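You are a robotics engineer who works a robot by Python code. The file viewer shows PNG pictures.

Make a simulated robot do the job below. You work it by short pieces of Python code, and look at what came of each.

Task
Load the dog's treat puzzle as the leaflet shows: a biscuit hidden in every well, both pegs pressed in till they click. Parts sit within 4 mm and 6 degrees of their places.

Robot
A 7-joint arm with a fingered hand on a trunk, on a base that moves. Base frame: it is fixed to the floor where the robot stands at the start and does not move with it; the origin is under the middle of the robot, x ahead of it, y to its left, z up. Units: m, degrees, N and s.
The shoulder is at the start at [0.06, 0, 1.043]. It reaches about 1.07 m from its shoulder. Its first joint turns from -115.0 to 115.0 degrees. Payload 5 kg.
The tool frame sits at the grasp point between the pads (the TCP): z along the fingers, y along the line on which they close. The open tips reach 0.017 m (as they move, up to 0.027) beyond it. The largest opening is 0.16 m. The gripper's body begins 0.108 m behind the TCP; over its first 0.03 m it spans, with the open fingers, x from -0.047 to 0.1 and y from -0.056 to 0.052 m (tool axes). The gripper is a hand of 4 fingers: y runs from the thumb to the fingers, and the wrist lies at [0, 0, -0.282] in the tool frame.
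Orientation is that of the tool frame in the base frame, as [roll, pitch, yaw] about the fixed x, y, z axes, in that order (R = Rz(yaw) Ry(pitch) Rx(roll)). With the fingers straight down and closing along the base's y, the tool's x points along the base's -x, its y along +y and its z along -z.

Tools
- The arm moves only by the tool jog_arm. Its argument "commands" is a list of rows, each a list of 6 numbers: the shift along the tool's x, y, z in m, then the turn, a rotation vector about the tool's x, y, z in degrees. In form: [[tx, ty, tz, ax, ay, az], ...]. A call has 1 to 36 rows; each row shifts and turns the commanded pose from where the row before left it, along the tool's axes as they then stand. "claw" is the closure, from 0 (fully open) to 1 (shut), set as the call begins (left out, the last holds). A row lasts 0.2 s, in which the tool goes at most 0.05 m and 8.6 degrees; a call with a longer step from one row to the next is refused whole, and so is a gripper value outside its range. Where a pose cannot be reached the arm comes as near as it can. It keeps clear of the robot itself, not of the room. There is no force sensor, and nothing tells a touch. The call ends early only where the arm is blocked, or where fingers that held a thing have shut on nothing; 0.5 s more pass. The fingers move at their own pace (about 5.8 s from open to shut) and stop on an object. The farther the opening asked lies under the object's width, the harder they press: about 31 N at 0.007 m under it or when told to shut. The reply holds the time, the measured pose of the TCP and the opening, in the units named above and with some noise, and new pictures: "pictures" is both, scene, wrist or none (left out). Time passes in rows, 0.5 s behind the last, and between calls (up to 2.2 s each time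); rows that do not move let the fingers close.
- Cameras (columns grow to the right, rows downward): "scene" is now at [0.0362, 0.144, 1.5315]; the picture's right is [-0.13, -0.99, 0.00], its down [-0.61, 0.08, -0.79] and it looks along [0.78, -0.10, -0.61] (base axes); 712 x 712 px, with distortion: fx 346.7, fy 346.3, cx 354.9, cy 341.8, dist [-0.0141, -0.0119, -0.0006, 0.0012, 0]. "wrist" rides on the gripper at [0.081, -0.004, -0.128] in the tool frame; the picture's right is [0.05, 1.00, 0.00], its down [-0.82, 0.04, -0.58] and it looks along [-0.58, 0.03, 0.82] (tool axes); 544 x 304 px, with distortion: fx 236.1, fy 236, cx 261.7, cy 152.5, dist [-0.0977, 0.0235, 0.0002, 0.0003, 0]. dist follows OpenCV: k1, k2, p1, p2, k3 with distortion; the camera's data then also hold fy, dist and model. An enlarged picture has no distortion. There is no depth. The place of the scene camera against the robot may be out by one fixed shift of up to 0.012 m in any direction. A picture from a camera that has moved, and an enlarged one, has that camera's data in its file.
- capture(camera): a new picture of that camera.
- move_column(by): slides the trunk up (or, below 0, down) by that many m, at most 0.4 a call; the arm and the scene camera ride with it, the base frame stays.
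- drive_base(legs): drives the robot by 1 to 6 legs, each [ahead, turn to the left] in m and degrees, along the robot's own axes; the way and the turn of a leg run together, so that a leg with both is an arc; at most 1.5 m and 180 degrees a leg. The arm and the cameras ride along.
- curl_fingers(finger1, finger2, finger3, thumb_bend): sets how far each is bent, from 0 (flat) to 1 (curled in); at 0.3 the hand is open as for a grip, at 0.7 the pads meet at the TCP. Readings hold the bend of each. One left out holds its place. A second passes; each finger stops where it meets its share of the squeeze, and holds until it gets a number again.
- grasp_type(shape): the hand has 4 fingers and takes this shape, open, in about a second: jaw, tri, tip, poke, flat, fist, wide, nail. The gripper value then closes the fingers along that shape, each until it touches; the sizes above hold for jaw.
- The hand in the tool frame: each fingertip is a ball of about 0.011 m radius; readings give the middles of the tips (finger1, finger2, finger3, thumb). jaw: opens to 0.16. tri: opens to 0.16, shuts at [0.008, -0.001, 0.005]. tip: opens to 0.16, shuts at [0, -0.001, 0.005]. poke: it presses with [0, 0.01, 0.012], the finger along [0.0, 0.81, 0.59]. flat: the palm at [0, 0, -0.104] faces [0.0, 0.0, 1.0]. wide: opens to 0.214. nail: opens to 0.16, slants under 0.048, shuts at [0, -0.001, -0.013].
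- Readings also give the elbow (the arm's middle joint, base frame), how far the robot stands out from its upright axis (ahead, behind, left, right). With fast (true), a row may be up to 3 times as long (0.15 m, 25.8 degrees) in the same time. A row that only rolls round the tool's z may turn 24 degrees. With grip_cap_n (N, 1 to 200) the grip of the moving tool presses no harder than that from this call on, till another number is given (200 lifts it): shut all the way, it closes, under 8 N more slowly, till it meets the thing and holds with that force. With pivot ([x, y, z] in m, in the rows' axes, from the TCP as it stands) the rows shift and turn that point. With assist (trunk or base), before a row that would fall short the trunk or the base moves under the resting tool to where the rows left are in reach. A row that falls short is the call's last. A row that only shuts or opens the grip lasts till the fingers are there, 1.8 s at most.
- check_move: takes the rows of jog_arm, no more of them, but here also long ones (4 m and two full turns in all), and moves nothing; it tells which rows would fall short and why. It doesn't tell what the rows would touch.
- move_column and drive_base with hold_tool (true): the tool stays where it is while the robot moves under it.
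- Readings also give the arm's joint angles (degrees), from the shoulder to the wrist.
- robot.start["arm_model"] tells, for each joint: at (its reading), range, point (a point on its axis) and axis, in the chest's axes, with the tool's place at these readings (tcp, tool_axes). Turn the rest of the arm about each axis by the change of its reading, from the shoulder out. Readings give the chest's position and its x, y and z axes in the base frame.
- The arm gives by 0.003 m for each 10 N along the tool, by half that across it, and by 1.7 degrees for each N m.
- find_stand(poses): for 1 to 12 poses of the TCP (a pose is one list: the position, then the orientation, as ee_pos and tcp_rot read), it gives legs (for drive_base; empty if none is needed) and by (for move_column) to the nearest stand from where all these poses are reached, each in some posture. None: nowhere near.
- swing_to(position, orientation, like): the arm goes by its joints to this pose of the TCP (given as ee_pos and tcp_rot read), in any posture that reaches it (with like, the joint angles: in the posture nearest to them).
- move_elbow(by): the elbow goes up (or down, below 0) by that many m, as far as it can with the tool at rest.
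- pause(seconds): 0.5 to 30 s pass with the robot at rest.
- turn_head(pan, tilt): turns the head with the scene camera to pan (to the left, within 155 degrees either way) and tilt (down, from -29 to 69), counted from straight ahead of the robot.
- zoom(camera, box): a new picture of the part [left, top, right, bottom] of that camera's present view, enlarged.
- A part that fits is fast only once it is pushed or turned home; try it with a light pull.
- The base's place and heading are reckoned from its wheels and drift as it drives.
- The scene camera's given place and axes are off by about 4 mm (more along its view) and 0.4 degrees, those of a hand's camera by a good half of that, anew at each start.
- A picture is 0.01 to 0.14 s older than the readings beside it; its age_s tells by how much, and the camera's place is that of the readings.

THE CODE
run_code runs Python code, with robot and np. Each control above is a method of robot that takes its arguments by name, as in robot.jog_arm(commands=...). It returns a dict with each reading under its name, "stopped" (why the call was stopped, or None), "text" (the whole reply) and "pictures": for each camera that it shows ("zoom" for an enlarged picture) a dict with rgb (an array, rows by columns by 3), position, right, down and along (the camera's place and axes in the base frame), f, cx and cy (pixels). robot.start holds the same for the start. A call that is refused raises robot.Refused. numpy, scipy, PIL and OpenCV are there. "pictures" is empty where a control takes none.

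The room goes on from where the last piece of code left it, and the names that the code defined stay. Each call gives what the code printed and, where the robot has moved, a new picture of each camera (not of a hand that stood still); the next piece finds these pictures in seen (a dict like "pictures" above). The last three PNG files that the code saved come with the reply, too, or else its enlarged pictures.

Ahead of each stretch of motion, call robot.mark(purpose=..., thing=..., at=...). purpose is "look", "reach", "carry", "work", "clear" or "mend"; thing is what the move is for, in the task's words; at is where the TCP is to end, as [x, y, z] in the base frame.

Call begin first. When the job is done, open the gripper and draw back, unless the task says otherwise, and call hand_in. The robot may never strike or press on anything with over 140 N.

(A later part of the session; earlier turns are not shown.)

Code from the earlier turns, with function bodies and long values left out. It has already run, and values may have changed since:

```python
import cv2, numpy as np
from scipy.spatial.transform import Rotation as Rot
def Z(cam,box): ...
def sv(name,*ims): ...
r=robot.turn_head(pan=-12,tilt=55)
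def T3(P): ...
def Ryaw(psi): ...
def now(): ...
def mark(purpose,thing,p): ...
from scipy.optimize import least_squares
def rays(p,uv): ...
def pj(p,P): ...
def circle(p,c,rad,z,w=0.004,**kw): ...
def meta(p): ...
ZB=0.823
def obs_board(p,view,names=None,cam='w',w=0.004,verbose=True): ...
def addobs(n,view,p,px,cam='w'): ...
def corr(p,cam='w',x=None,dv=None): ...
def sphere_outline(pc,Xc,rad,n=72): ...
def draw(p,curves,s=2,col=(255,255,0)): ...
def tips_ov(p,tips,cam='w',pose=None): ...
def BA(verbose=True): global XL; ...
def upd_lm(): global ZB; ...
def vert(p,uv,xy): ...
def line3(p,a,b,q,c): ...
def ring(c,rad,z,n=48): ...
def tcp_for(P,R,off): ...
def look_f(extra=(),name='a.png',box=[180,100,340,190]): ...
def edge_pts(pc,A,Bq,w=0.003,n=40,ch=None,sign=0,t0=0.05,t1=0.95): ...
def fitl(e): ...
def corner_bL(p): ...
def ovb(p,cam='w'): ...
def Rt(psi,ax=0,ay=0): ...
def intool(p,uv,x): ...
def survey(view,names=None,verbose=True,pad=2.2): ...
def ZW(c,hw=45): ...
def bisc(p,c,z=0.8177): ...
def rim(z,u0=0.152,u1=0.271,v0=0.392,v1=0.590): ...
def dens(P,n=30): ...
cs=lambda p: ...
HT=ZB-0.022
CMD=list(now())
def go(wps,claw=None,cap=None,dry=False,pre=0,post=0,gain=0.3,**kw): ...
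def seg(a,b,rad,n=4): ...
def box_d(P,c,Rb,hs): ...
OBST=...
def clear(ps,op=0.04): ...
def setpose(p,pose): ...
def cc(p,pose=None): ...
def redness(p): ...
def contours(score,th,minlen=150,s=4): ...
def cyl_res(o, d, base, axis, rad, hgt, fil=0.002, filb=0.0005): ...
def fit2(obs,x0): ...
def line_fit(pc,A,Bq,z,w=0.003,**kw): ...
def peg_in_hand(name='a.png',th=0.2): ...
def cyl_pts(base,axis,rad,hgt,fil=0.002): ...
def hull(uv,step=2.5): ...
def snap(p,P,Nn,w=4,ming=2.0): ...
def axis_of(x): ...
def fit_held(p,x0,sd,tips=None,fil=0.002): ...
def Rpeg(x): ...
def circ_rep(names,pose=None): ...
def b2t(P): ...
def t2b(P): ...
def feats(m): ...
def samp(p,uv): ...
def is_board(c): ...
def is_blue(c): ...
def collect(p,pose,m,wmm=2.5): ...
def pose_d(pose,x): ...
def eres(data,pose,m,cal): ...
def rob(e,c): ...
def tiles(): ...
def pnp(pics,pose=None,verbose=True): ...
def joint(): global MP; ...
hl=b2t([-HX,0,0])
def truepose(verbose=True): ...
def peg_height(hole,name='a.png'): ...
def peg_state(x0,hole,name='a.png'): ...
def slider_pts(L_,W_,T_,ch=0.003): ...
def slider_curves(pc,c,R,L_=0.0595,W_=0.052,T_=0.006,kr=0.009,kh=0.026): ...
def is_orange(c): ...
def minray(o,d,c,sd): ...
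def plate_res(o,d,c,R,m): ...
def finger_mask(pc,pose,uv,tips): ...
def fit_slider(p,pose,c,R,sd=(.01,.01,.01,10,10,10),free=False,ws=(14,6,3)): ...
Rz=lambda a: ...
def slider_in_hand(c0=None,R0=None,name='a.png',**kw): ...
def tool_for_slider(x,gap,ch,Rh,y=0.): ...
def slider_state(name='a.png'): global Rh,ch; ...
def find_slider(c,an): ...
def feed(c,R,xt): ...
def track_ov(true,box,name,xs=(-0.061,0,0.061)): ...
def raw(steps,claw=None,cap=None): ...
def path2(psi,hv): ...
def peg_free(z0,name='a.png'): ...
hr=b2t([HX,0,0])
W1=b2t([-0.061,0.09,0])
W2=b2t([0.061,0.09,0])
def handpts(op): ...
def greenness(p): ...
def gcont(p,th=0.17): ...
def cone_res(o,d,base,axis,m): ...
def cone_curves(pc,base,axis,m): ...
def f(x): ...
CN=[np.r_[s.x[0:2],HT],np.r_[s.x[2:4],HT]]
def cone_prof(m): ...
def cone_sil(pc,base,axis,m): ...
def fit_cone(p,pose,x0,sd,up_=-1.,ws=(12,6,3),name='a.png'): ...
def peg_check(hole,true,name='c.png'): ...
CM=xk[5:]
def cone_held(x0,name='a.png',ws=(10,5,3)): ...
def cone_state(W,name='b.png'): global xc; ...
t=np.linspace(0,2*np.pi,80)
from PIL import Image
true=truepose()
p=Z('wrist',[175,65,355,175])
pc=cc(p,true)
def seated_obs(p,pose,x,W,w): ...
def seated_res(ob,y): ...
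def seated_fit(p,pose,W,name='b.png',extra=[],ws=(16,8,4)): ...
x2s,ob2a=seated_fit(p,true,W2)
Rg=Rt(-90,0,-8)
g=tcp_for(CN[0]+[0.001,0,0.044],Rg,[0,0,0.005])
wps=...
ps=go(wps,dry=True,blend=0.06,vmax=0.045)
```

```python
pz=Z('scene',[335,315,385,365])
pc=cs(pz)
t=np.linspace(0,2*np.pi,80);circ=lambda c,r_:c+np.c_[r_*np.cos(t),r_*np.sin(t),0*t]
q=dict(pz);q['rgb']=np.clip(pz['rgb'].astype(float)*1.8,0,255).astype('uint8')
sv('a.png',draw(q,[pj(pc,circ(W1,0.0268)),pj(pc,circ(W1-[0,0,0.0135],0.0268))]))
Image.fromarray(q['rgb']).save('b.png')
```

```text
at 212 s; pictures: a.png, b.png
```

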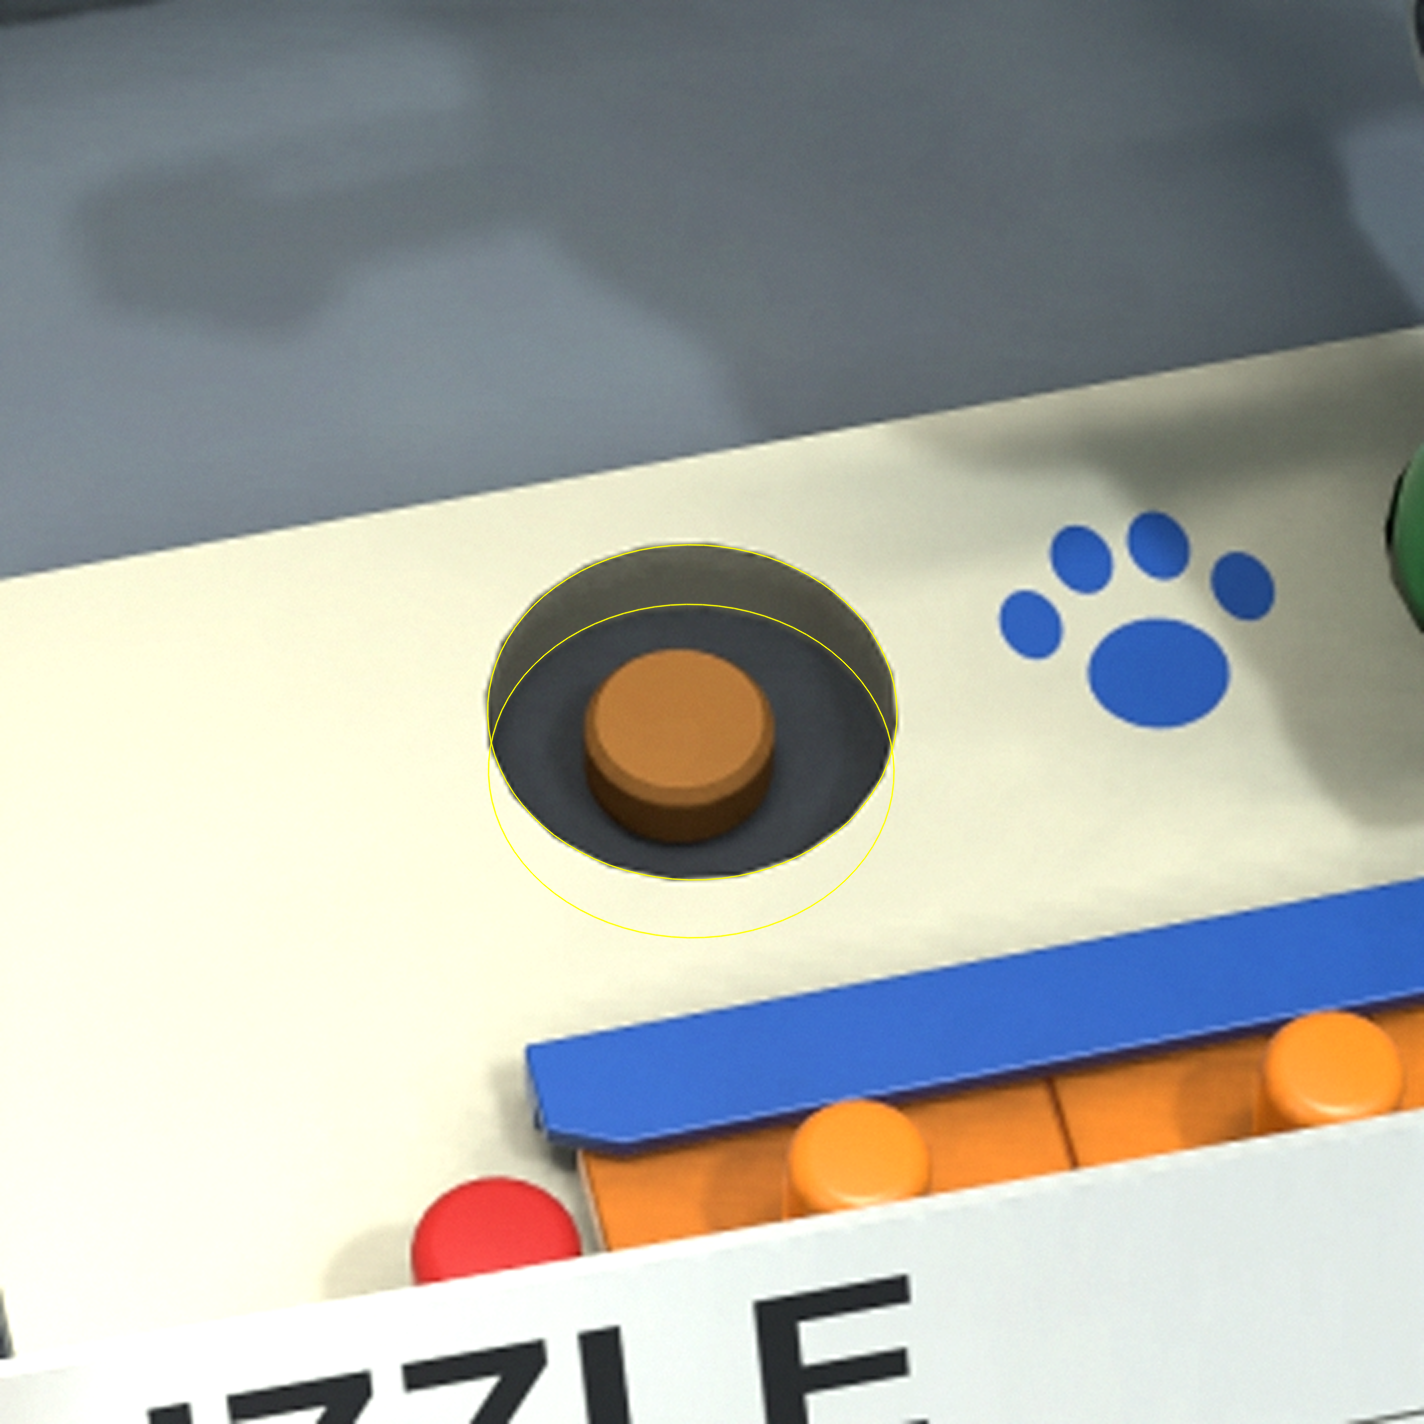

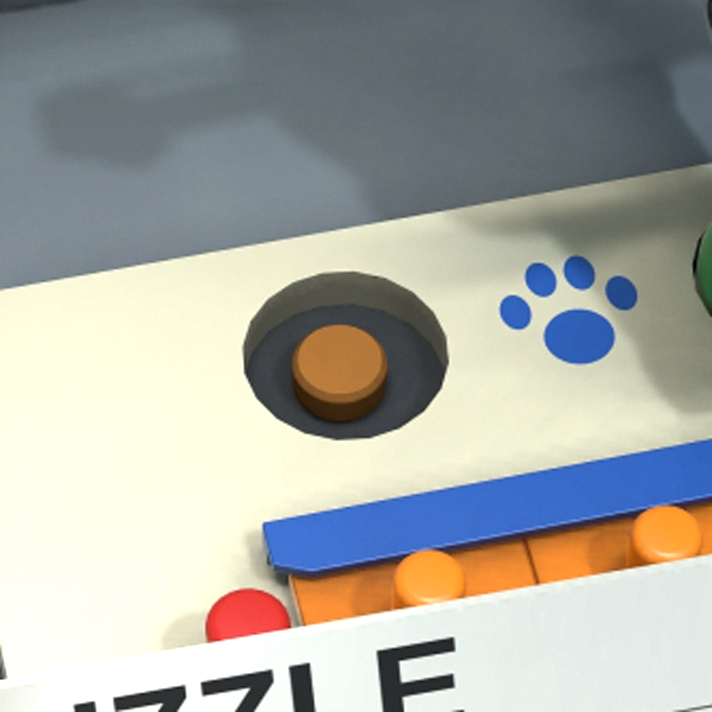

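```python
Rg=Rt(-86,0,-7);g=tcp_for(CN[0]+[0.001,0,0.044],Rg,[0,0,0.005]);print(g)
wps=[([CMD[0][0],CMD[0][1],0.915],CMD[1]),([0.23,0.41,0.915],Rg),([0.072,0.28,0.905],Rg),([0.075,0.18,0.898],Rg),(g+[0,0,0.040],Rg)]
ps=go(wps,dry=True,blend=0.07,vmax=0.043)
c=clear(ps,0.05);print(c)
assert c['leaflet'][0]>0.03
mark('reach','cone',g)
go(wps,blend=0.07,vmax=0.043)
print(r['fingertips'])
pose=now()
p=Z('wrist',[175,50,355,151])
xg=fit_cone(p,pose,np.r_[CN[0]+[0.001,0,0],0,0,CM],[.005,.005,.0015,.3,.3]+[1e-5]*6,1.,ws=(24,12,6,3))
```

```text
[0.0999 0.1373 0.8516]
21 every row is in reach

{'leaflet': (0.036, 21), 'blue': (0.222, 0), 'wall': (0.031, 0), 'rack': (0.077, 7), 'pegL': (0.048, 7), 'pegR': (0.037, 0), 'knobs': (0.023, 0), 'cone2': (0.004, 0)}
t 216.5 p [0.1    0.1366 0.8931] yaw/tilt [-85.8   -6.67   0.37] open 0.0493 q [-71.2, 46.0, -20.9, 123.4, 25.4, 23.8, 13.5] chest 1.2928 stopped None ["joints allow a turn about the tool's z of: [200.0, -260.0]"]
   err mm [ 0.1 -0.7  1.5] deg [-0.14  0.31  0.17]
[[0.0302, 0.1246, -0.015], [-0.0005, 0.0358, 0.0075], [-0.0296, 0.1244, -0.0146], [-0.0003, -0.0366, 0.003]]
cone [ 0.1004  0.1355  0.803  -0.0078 -0.1681  0.0258  0.0172  0.0191  0.0333  0.017   0.055 ] res 0.064 185 40
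at 217 s; pictures: scene, wrist, a.png
```

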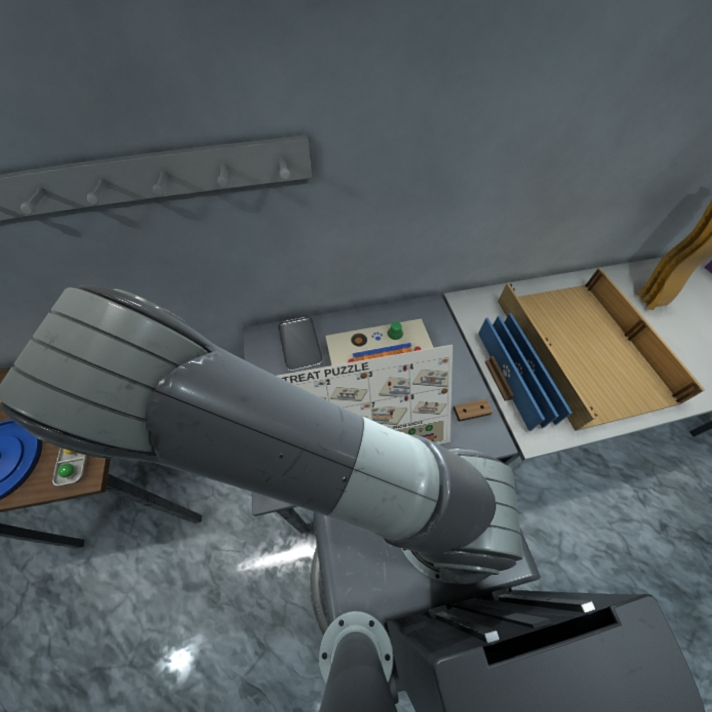

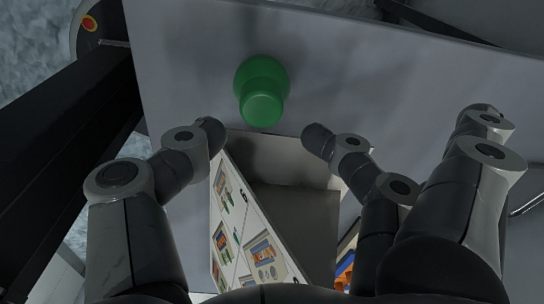

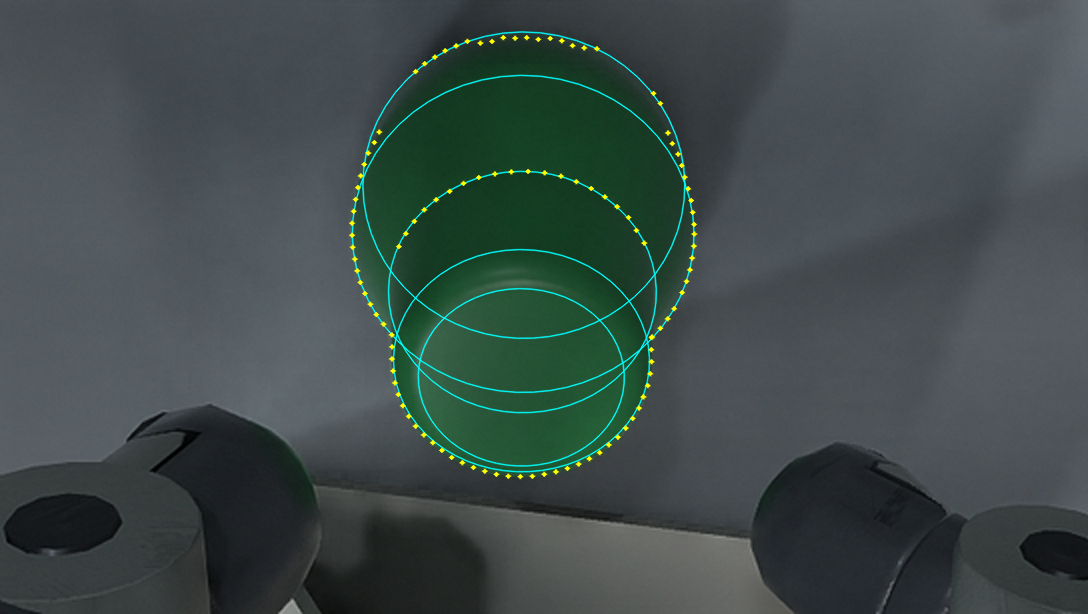

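```python
base=np.r_[xg[:2],HT]
g=tcp_for(base+[0,0,0.044],Rg,[0,0,0.005])
mark('reach','cone',g)
go([(g,Rg)],vmax=0.02,vend=(0.008,0.006))
pose=now()
p=Z('wrist',[175,65,355,175])
xg=fit_cone(p,pose,np.r_[base,0,0,CM],[.005,.005,.0015,.3,.3]+[1e-5]*6,1.,ws=(16,8,4,3))
print('neck in tool mm',(pose[1].T@(xg[:3]+[0,0,0.044]-pose[0])*1e3).round(2),'base',(pose[1].T@(xg[:3]-pose[0])*1e3).round(2))
```

```text
t 217.8 p [0.0998 0.135  0.8539] yaw/tilt [-85.81  -6.76   0.42] open 0.0493 q [-68.1, 51.4, -17.1, 121.2, 28.4, 19.2, 13.3] chest 1.2928 stopped None ["joints allow a turn about the tool's z of: [200.0, -270.0]"]
   err mm [-0.1 -0.4  2.3] deg [-0.09  0.22  0.16]
cone [ 0.1005  0.1351  0.8035  0.1068 -0.1968  0.0258  0.0172  0.0191  0.0333  0.017   0.055 ] res 0.069 219 40
neck in tool mm [0.04 0.06 6.44] base [ 5.23  0.12 50.13]
at 218 s; pictures: scene, wrist, a.png
```

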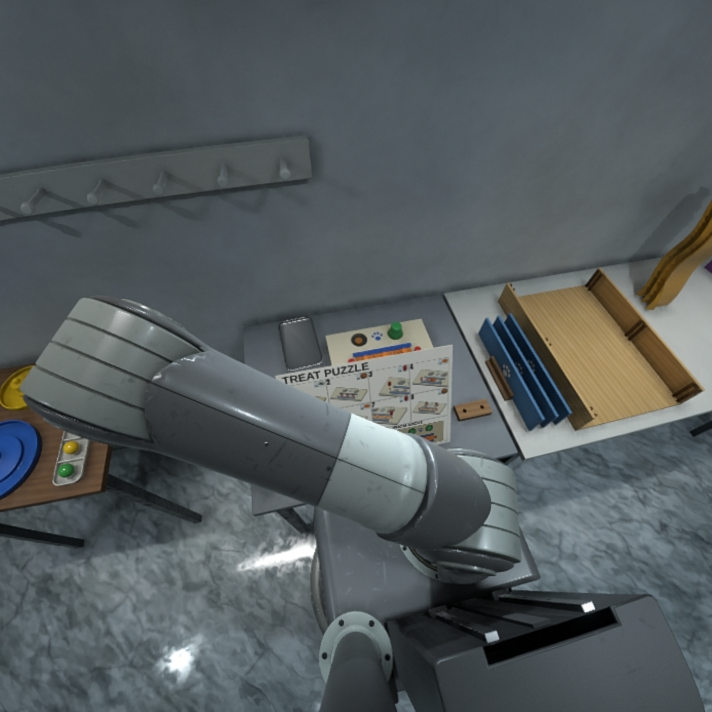

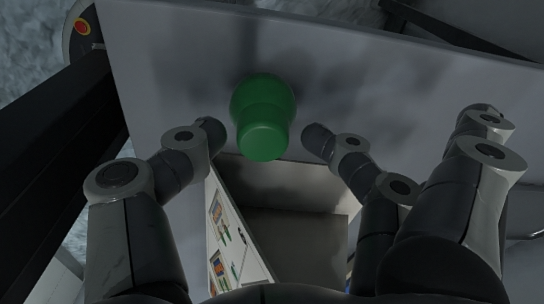

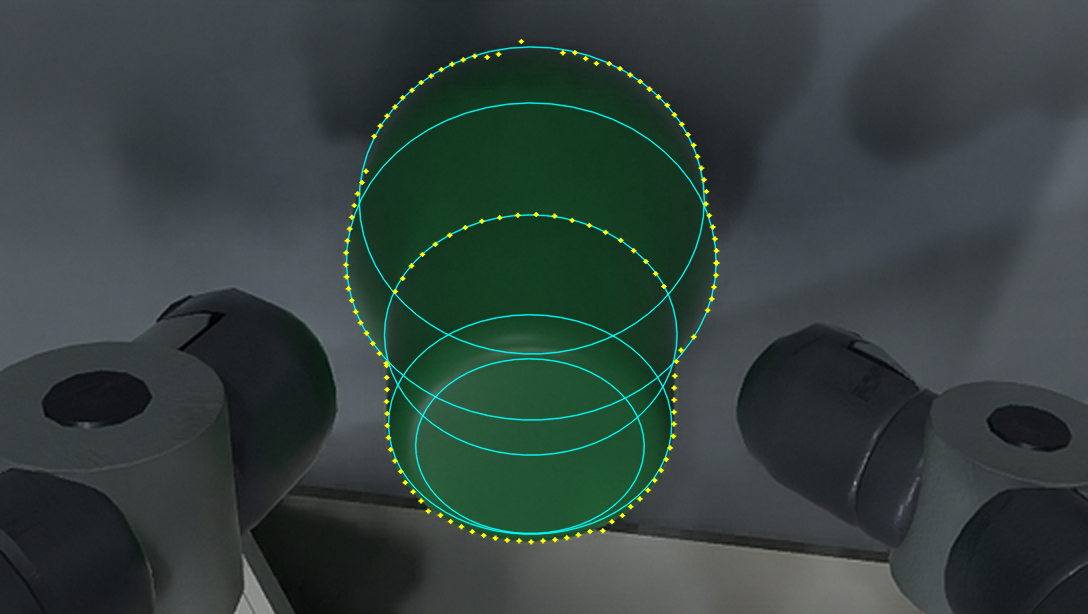

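```python
raw([[0,0,-0.001],[0,0,0]],claw=1.0,cap=12)
print(r['fingertips'])
pose=now()
bt=pose[1].T@(np.r_[xg[:2],0.8031]-pose[0]);KZ=bt[2];at=pose[1].T@np.array([0,0,1.])
x0=np.r_[bt,np.degrees(np.arcsin(at[1])),np.degrees(np.arctan2(-at[0],-at[2])),CM];print(x0,axis_of(x0),at)
xc=cone_held(x0)
```

```text
t 218.7 p [0.1012 0.1335 0.8517] yaw/tilt [-85.81  -6.86   0.41] open 0.0333 q [-68.0, 51.5, -16.9, 121.2, 28.6, 18.9, 13.4] chest 1.2928 stopped None ["joints allow a turn about the tool's z of: [200.0, -270.0]"]
   err mm [ 1.4 -1.8  0.4]
[[0.0302, 0.1246, -0.015], [-0.0005, 0.0284, 0.0065], [-0.0296, 0.1244, -0.0146], [0.0, -0.0288, 0.0041]]
[ 0.0064  0.0017  0.0482 -0.0866  6.8706  0.0258  0.0172  0.0191  0.0333  0.017   0.055 ] [-0.1196 -0.0015 -0.9928] [-0.1196 -0.0015 -0.9928]
cone [ 0.0051  0.001   0.0484 -0.2563  6.4557  0.0258  0.0172  0.0191  0.0333  0.017   0.055 ] res 0.064 177 40
at 219 s; pictures: scene, wrist, a.png
```

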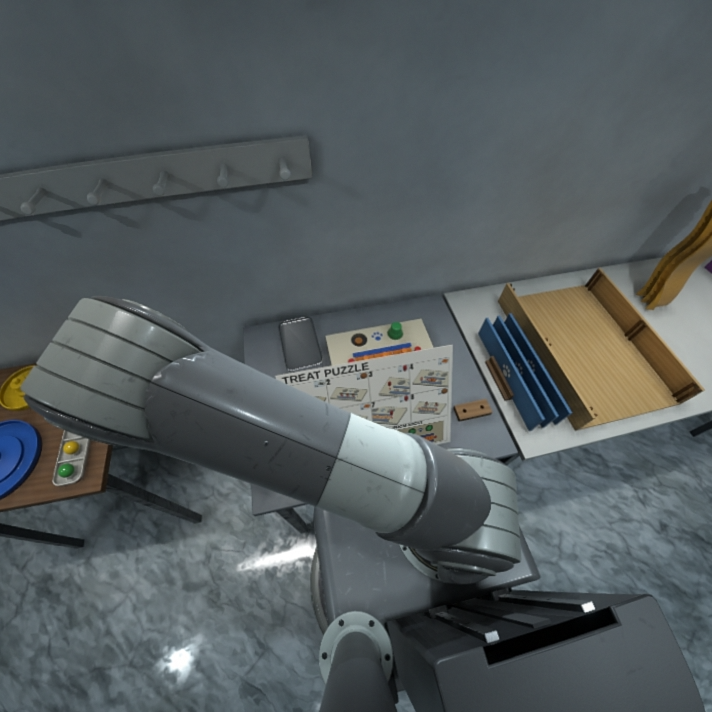

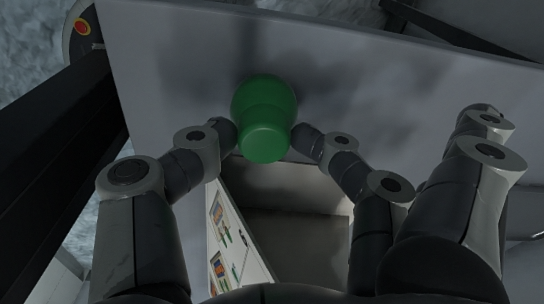

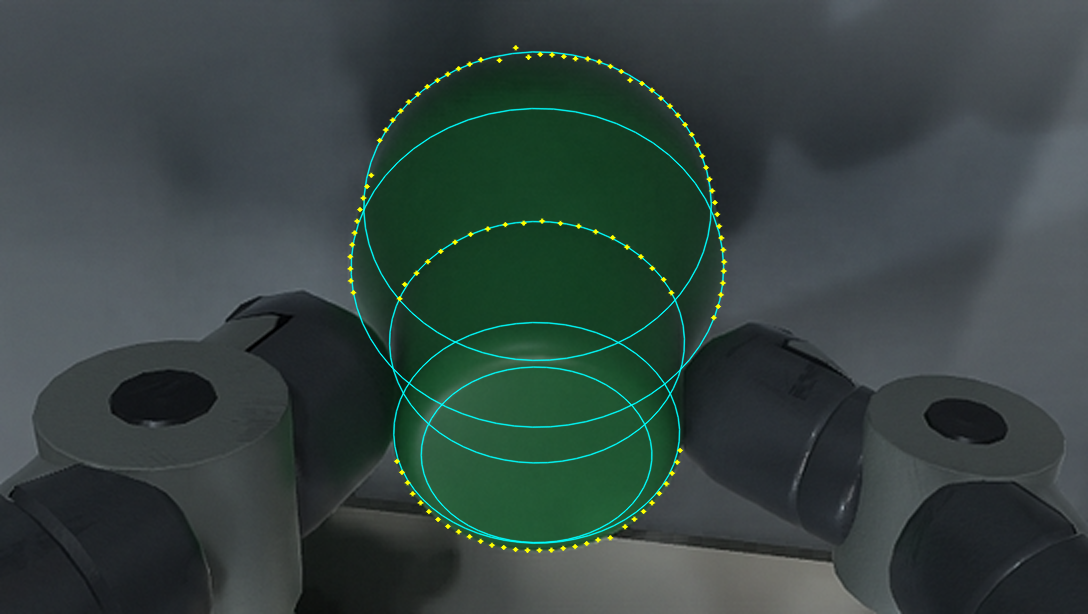

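```python
Rc=Ryaw(-90.8)@Rpeg(xc).T; g=tcp_for(W1+[0,0,0.010],Rc,xc[:3]);print(g,Rc@axis_of(xc))
wps=[([CMD[0][0]-0.002,CMD[0][1],0.885],CMD[1]),([0.075,0.18,0.898],Rg),([0.072,0.29,0.902],Rg),([0.24,0.43,0.904],Rc),(np.r_[g[:2],0.904],Rc),(g,Rc)]
kw=dict(blend=0.07,vmax=0.04,pre=1,v0=(0.008,0.008),vend=(0.008,0.006))
ps=go(wps,dry=True,**kw)
c=clear(ps,0.033);print(c)
assert c['leaflet'][0]>0.028 and c['rack'][0]>0.04
mark('carry','cone',tcp_for(W1+[0,0,-0.014],Rc,xc[:3]))
go(wps,**kw)
print(r['fingertips'])
xc=cone_held(xc,ws=(20,10,5,3))
true,e,ax=cone_state(W1)
```

```text
[0.4159 0.4525 0.8833] [ 0. -0.  1.]
21 every row is in reach

{'leaflet': (0.037, 0), 'blue': (0.362, 20), 'wall': (0.03, 19), 'rack': (0.067, 17), 'pegL': (0.05, 16), 'pegR': (0.152, 20), 'knobs': (0.042, 20), 'cone2': (0.091, 20)}
t 223.5 p [0.4145 0.4533 0.8825] yaw/tilt [-90.5   -6.53  -0.2 ] open 0.0325 q [-19.3, 59.7, -23.1, 90.5, 13.2, 40.7, -24.6] chest 1.2937 stopped None ["joints allow a turn about the tool's z of: [240.0, -190.0]"]
   err mm [-1.4  0.9 -0.8] deg [ 0.11 -0.08  0.3 ]
[[0.0297, 0.0949, 0.0035], [0.0005, 0.0265, 0.0052], [-0.0307, 0.0997, 0.0031], [0.001, -0.0283, 0.0045]]
cone [0.0052 0.0004 0.0479 0.3099 6.3871 0.0258 0.0172 0.0191 0.0333 0.017  0.055 ] res 0.063 181 39
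pnp - given: mm [ 0.88 -0.02  0.22] deg [-0.08 -0.04  0.1 ] n 250 med 0.03
true [0.4154 0.4533 0.8827] true-cmd mm [-0.11  0.58 -0.31] deg [ 0.   -0.09  0.31]
cone [0.0052 0.0004 0.0478 0.3038 6.3275 0.0258 0.0172 0.0191 0.0333 0.017  0.055 ] res 0.06 181 37
CONE base-well mm [-0.59  0.35 10.01] lean [-0.2  0.5]
at 224 s; pictures: scene, wrist, a.png, b.png
```

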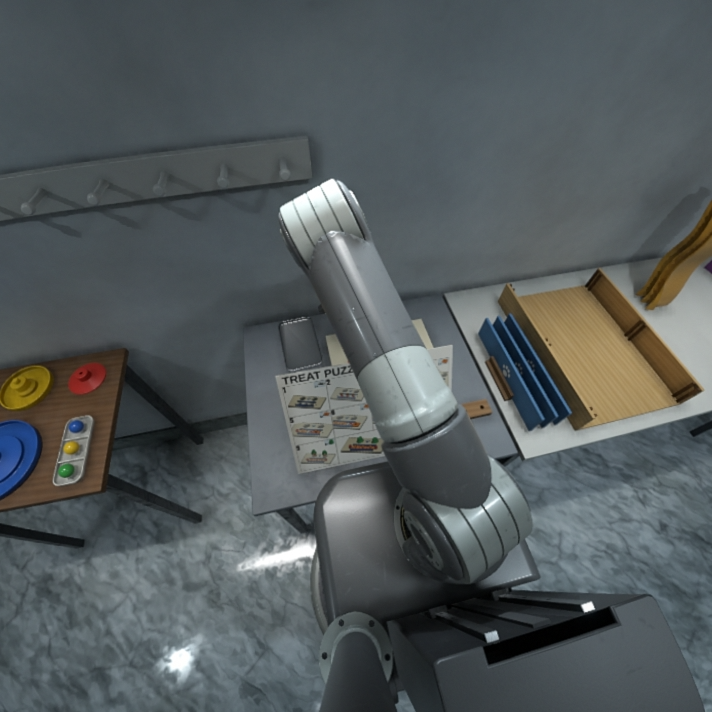

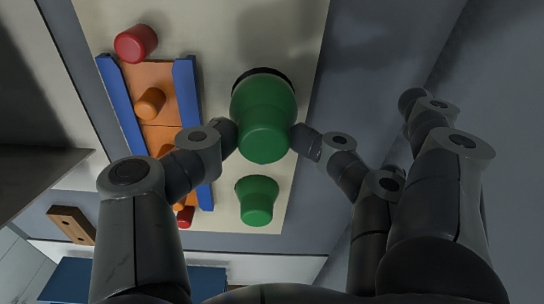

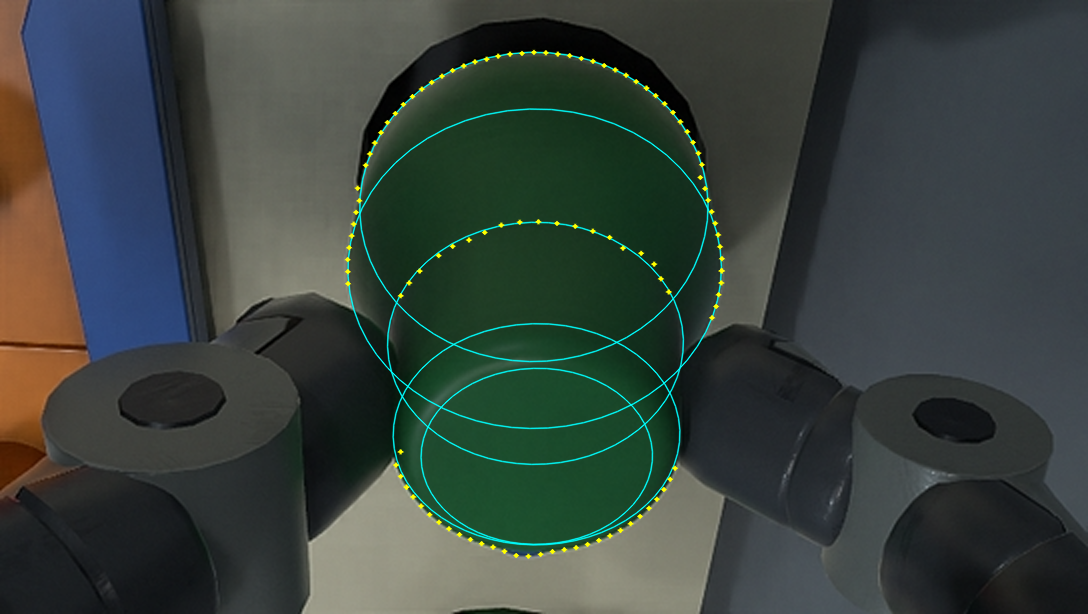

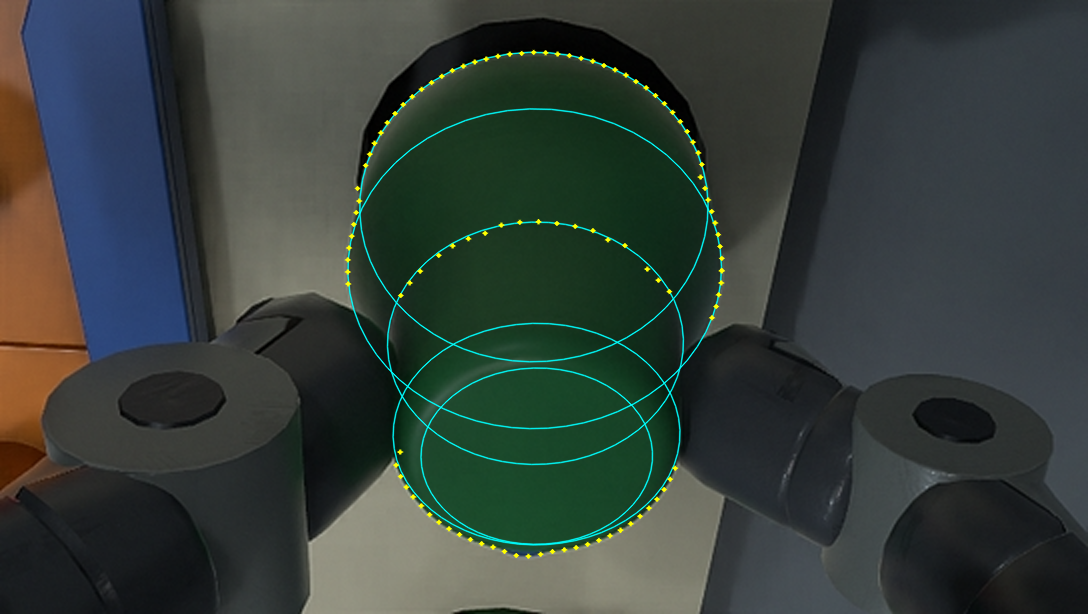

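```python
xc_free=xc.copy()
go([(CMD[0]+[0.0008,-0.0002,-0.007],CMD[1]),(CMD[0]+[0.0008,-0.0002,-0.015],CMD[1])],vmax=0.004,gain=0)
true,e,ax=cone_state(W1)
print('rigid',((true[0]+true[1]@xc_free[:3]-W1)*1e3).round(2))
```

```text
t 224.8 p [0.4175 0.4525 0.868 ] yaw/tilt [-90.54  -6.57  -0.39] open 0.0325 q [-18.7, 61.2, -22.5, 90.0, 13.7, 39.5, -24.5] chest 1.2937 stopped None ["joints allow a turn about the tool's z of: [240.0, -190.0]"]
   err mm [ 1.2 -0.1 -0.1] deg [-0.11 -0.09  0.17]
pnp - given: mm [-0.36 -0.24  0.54] deg [ 0.06 -0.03  0.16] n 230 med 0.023
true [0.4171 0.4522 0.8685] true-cmd mm [ 0.82 -0.31  0.46] deg [-0.05 -0.12  0.33]
cone [0.0056 0.0004 0.0481 0.4468 7.2795 0.0258 0.0172 0.0191 0.0333 0.017  0.055 ] res 0.112 177 40
CONE base-well mm [ 0.79 -0.82 -4.59] lean [0.7 0.7]
rigid [ 1.18 -0.78 -4.22]
at 225 s; pictures: scene, wrist, b.png
```

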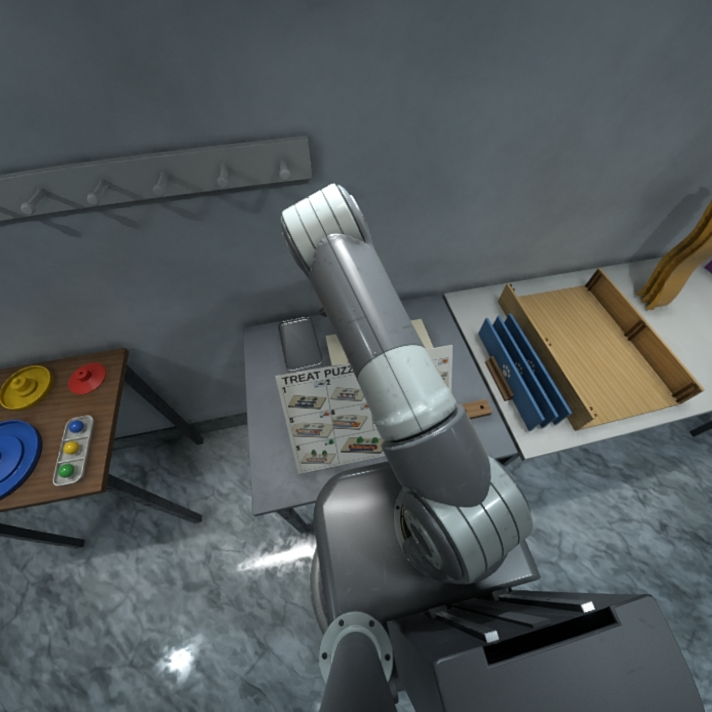

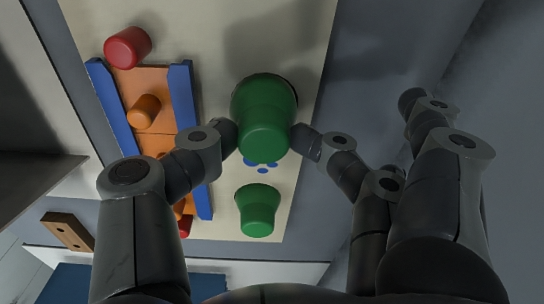

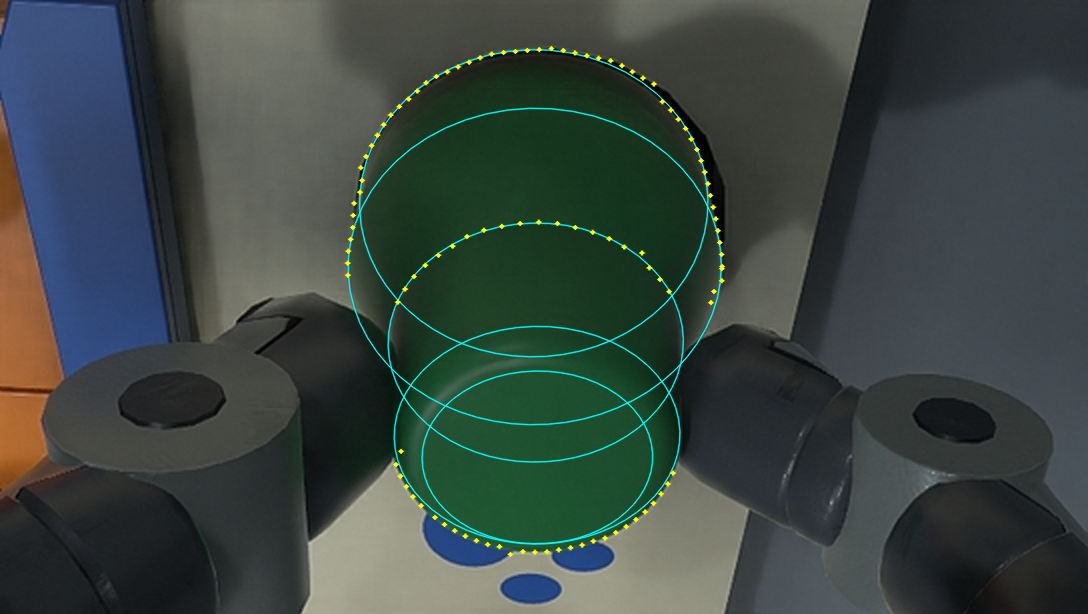

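```python
go([(CMD[0]+[-0.0005,0.0004,-0.0095],CMD[1])],vmax=0.004,gain=0)
true=truepose()
print('rigid',((true[0]+true[1]@xc_free[:3]-W1)*1e3).round(2))
p=Z('wrist',[175,65,355,175])
x1s,ob1a=seated_fit(p,true,W1)
```

```text
t 225.8 p [0.4147 0.453  0.8605] yaw/tilt [-90.46  -6.49  -0.38] open 0.0325 q [-18.6, 62.3, -22.1, 89.5, 14.1, 38.8, -24.1] chest 1.2937 stopped None ["joints allow a turn about the tool's z of: [240.0, -190.0]"]
   err mm [-1.1  0.   2. ] deg [-0.11 -0.01  0.25]
pnp - given: mm [ 1.02 -0.76 -1.08] deg [ 0.11 -0.08  0.07] n 229 med 0.035
true [0.4157 0.4522 0.8595] true-cmd mm [-0.09 -0.75  0.91] deg [ 0.   -0.09  0.33]
rigid [ -0.26  -0.78 -13.27]
seated base-well mm [ -0.91  -0.24 -13.51] tilt [0.19 1.01] res 0.104 79 40
at 226 s; pictures: scene, wrist, b.png
```

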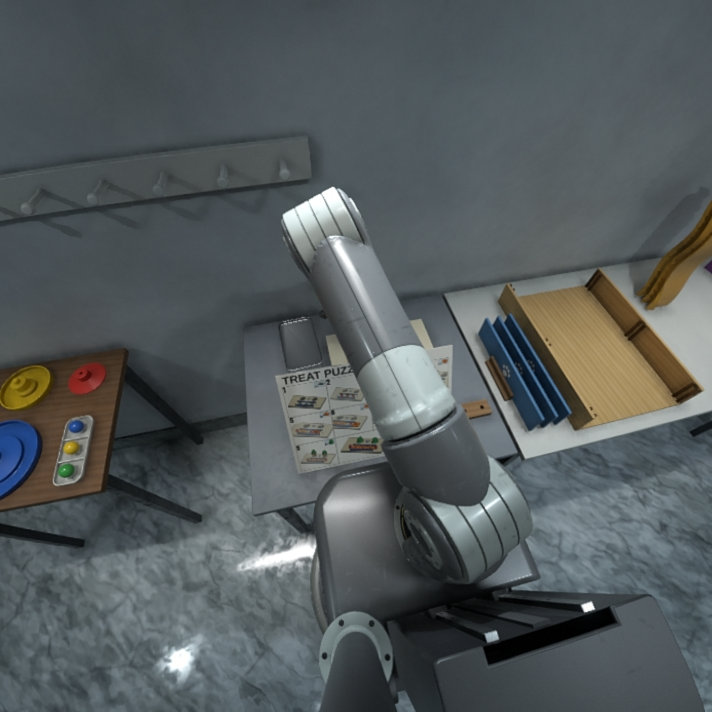

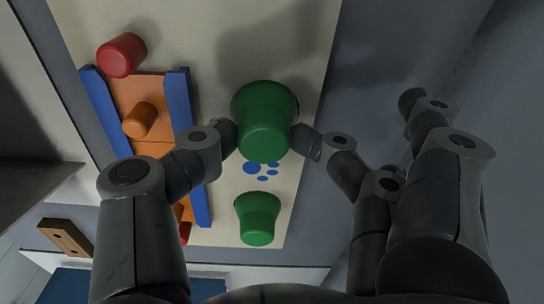

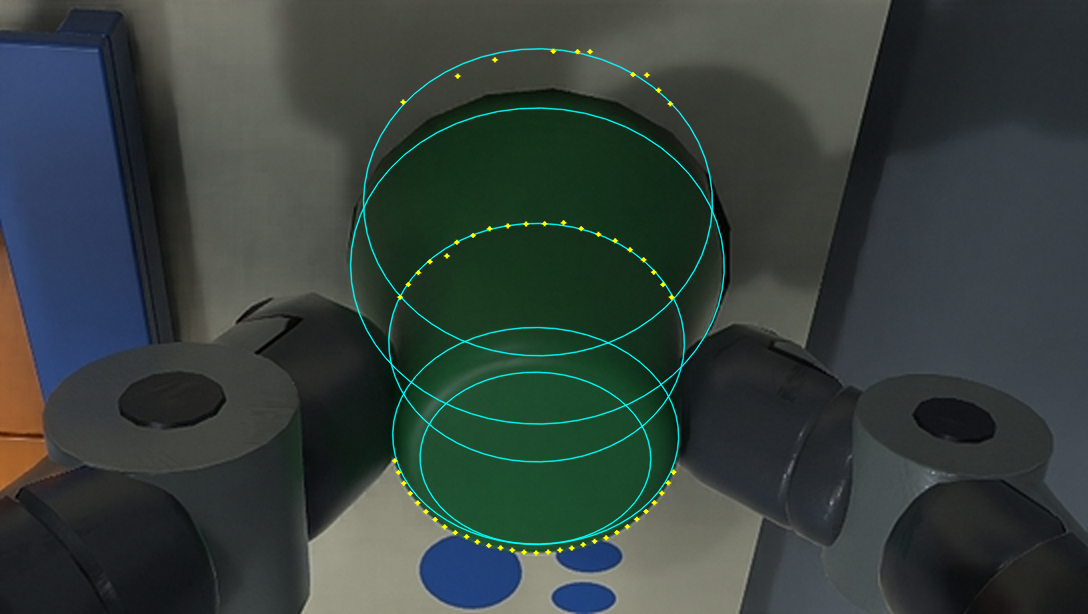

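```python
END=np.array([0.405,0.408,1.0])
mark('clear','cone',END)
raw([[0,0,0]],claw=0.69,cap=200)
true=truepose()
x1s,ob1a=seated_fit(Z('wrist',[175,65,355,175]),true,W1)
wps=[(CMD[0]+[0,0,0.06],CMD[1]),(END,CMD[1])]
ps=go(wps,dry=True,vmax=0.025)
c=clear(ps[3:],0.16);print(clear(ps,0.05),c)
assert c['leaflet'][0]>0.03 and c['rack'][0]>0.04
go(wps,claw=0.0,vmax=0.025)
```

```text
t 227.3 p [0.4146 0.4531 0.8605] yaw/tilt [-90.45  -6.49  -0.36] open 0.0498 q [-18.6, 62.3, -22.1, 89.5, 14.1, 38.8, -24.1] chest 1.2937 stopped None ["joints allow a turn about the tool's z of: [240.0, -190.0]"]
   err mm [-1.2  0.1  1.9]
pnp - given: mm [ 0.97 -0.69 -1.07] deg [ 0.1  -0.07  0.07] n 245 med 0.033
true [0.4156 0.4524 0.8594] true-cmd mm [-0.26 -0.59  0.83] deg [ 0.01 -0.09  0.33]
seated base-well mm [ -0.9    0.27 -13.54] tilt [0.78 0.68] res 0.108 111 39
9 every row is in reach

{'leaflet': (0.096, 9), 'blue': (0.356, 0), 'wall': (0.03, 0), 'rack': (0.06, 5), 'pegL': (0.036, 0), 'pegR': (0.147, 0), 'knobs': (0.023, 0), 'cone2': (0.091, 0)} {'leaflet': (0.071, 6), 'blue': (0.368, 0), 'wall': (0.03, 0), 'rack': (0.06, 2), 'pegL': (0.043, 0), 'pegR': (0.149, 0), 'knobs': (0.028, 0), 'cone2': (0.099, 0)}
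t 229.5 p [0.4043 0.4084 1.0012] yaw/tilt [-90.37  -6.48  -0.2 ] open 0.1582 q [-26.0, 42.8, -28.7, 103.5, 7.8, 46.1, -24.8] chest 1.2929 stopped None ["joints allow a turn about the tool's z of: [260.0, -190.0]"]
   err mm [-0.7  0.4  1.2] deg [ 0.07 -0.01  0.34]
at 230 s; pictures: scene, wrist, b.png
```

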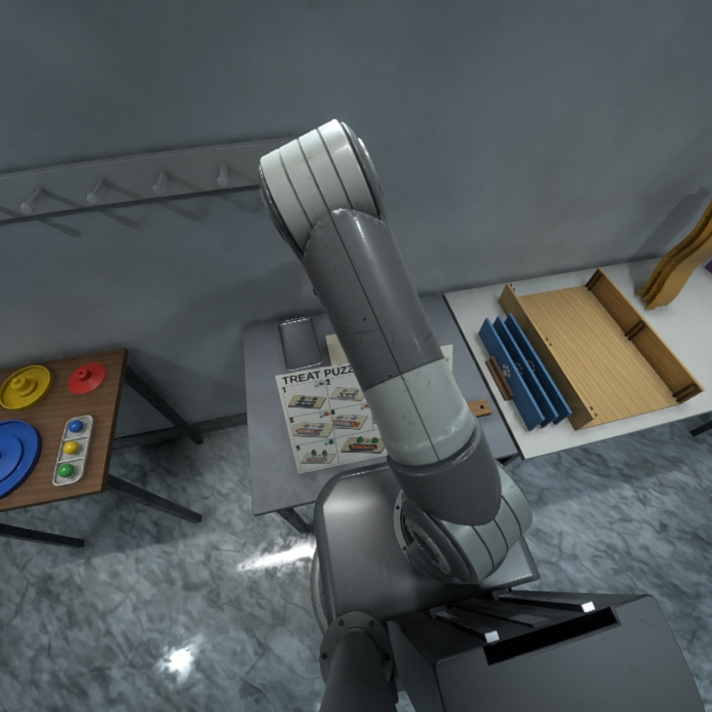

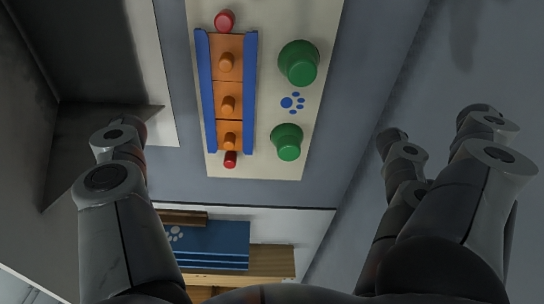

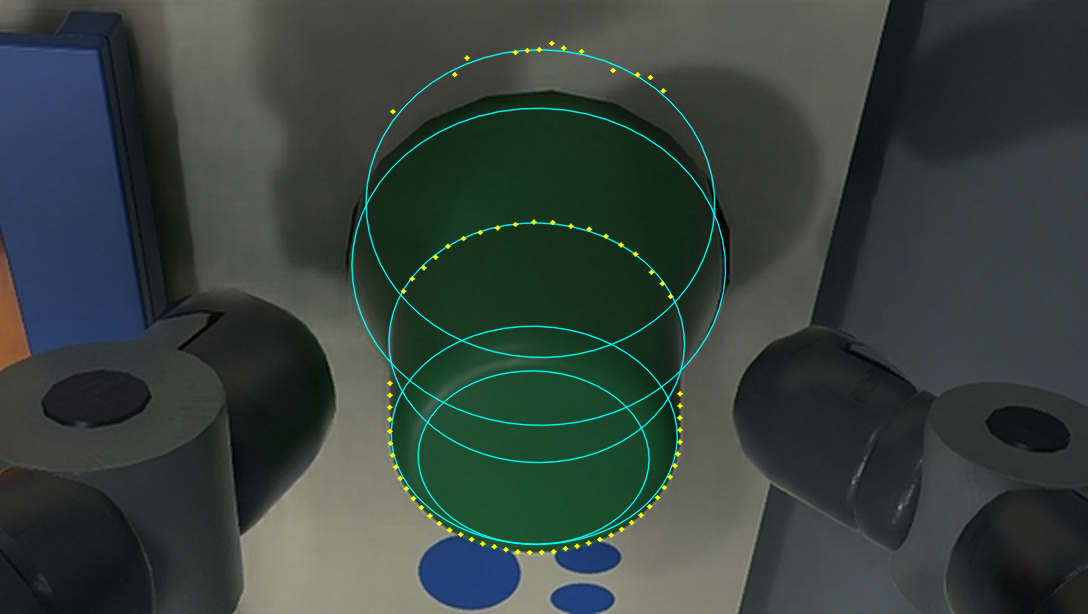

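```python
true=truepose()
p=Z('wrist',[238,28,358,95]);seated_fit(p,true,W1,'a.png',[ob1a],ws=(8,4,3))
p=Z('wrist',[232,111,342,173]);seated_fit(p,true,W2,'b.png',[ob2a],ws=(8,4,3))
p=Z('wrist',[95,0,425,185])
Image.fromarray(np.rot90(np.clip(p['rgb'].astype(float)*1.5,0,255).astype('uint8'))).resize((760,1360),Image.LANCZOS).save('c.png')
```

```text
pnp - given: mm [ 0.52 -0.76 -0.08] deg [ 0.02 -0.09 -0.  ] n 409 med 0.027
true [0.4048 0.4077 1.0012] true-cmd mm [ 0.01 -0.45  0.79] deg [ 0.06 -0.1   0.23]
seated base-well mm [ -0.83  -0.02 -13.79] tilt [0.39 0.96] res 0.106 71 40
seated base-well mm [  0.86   0.15 -13.34] tilt [-0.58 -1.01] res 0.128 95 40
at 230 s; pictures: a.png, b.png, c.png
```

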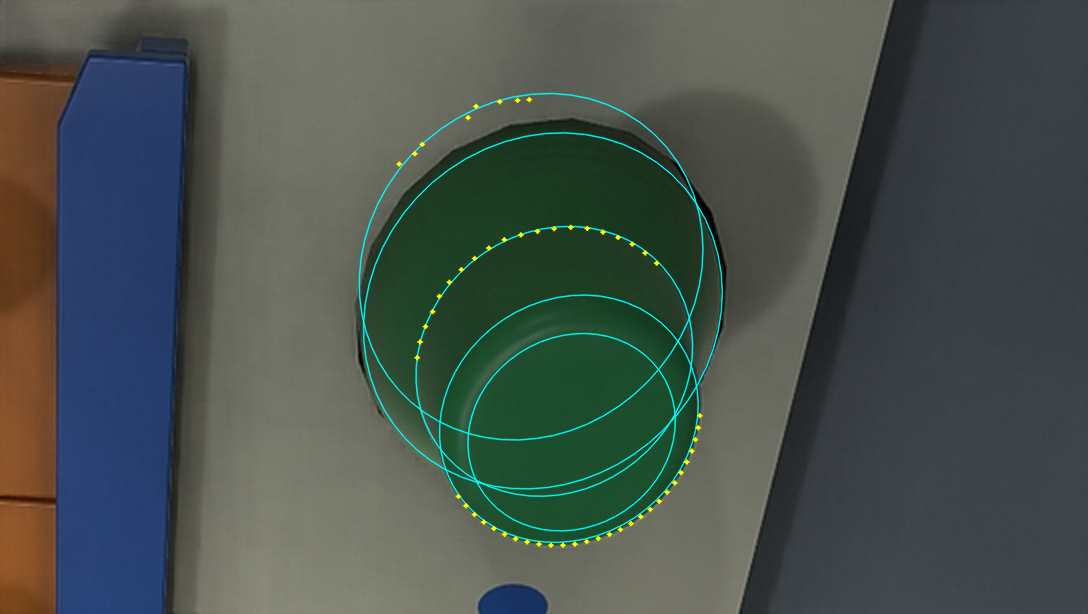

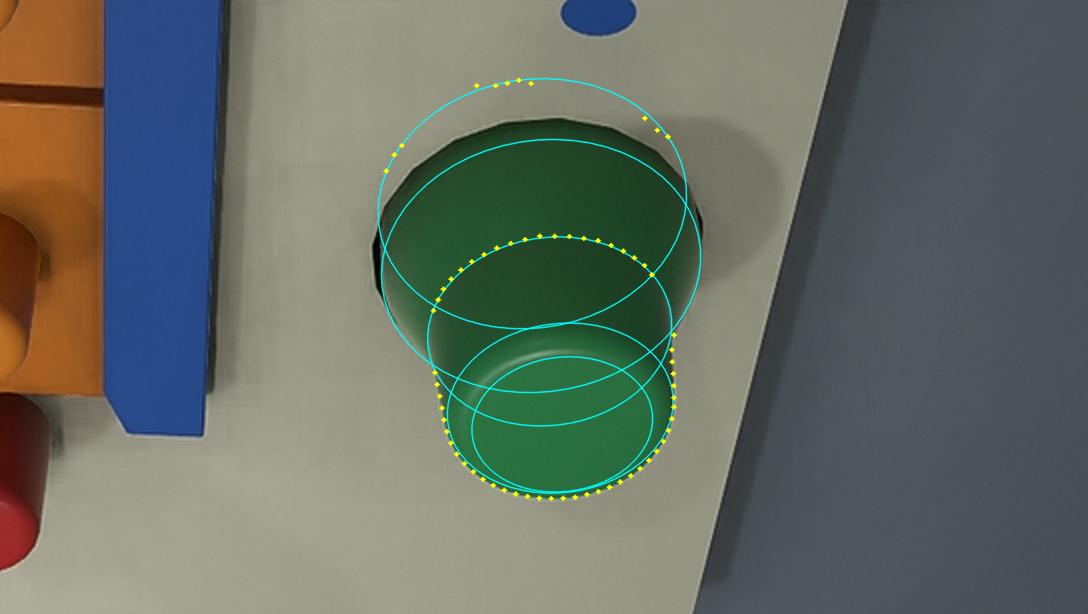

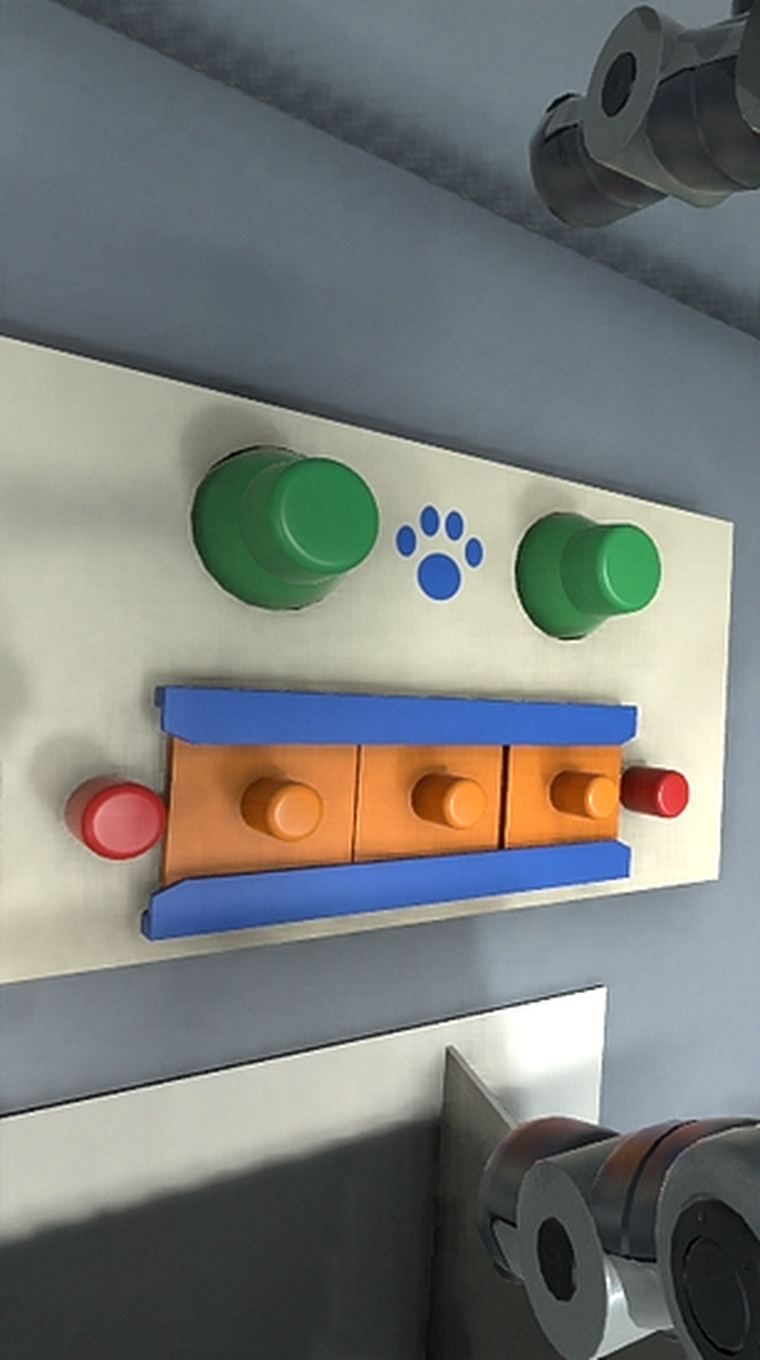

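```python
peg_check(hl,true,'a.png');peg_check(hr,true,'b.png')
p=track_ov(true,[105,22,345,156],'c.png')
print(robot.capture(camera='wrist').get('text','')[:600])
```

```text
[ 0.0545 -0.0438  0.1725 -0.2536  5.7464  0.0105  0.026 ] res 0.04 n 164
peg - hole mm [ 0.15 -0.15 -0.96] lean [-0.8 -0.1]
[-0.1563 -0.0452  0.1961 -0.5646  5.1076  0.0105  0.026 ] res 0.059 n 124
peg - hole mm [ 0.09  0.01 -0.24] lean [-1.5 -0.4]
taken
at 230 s; pictures: a.png, b.png, c.png
```

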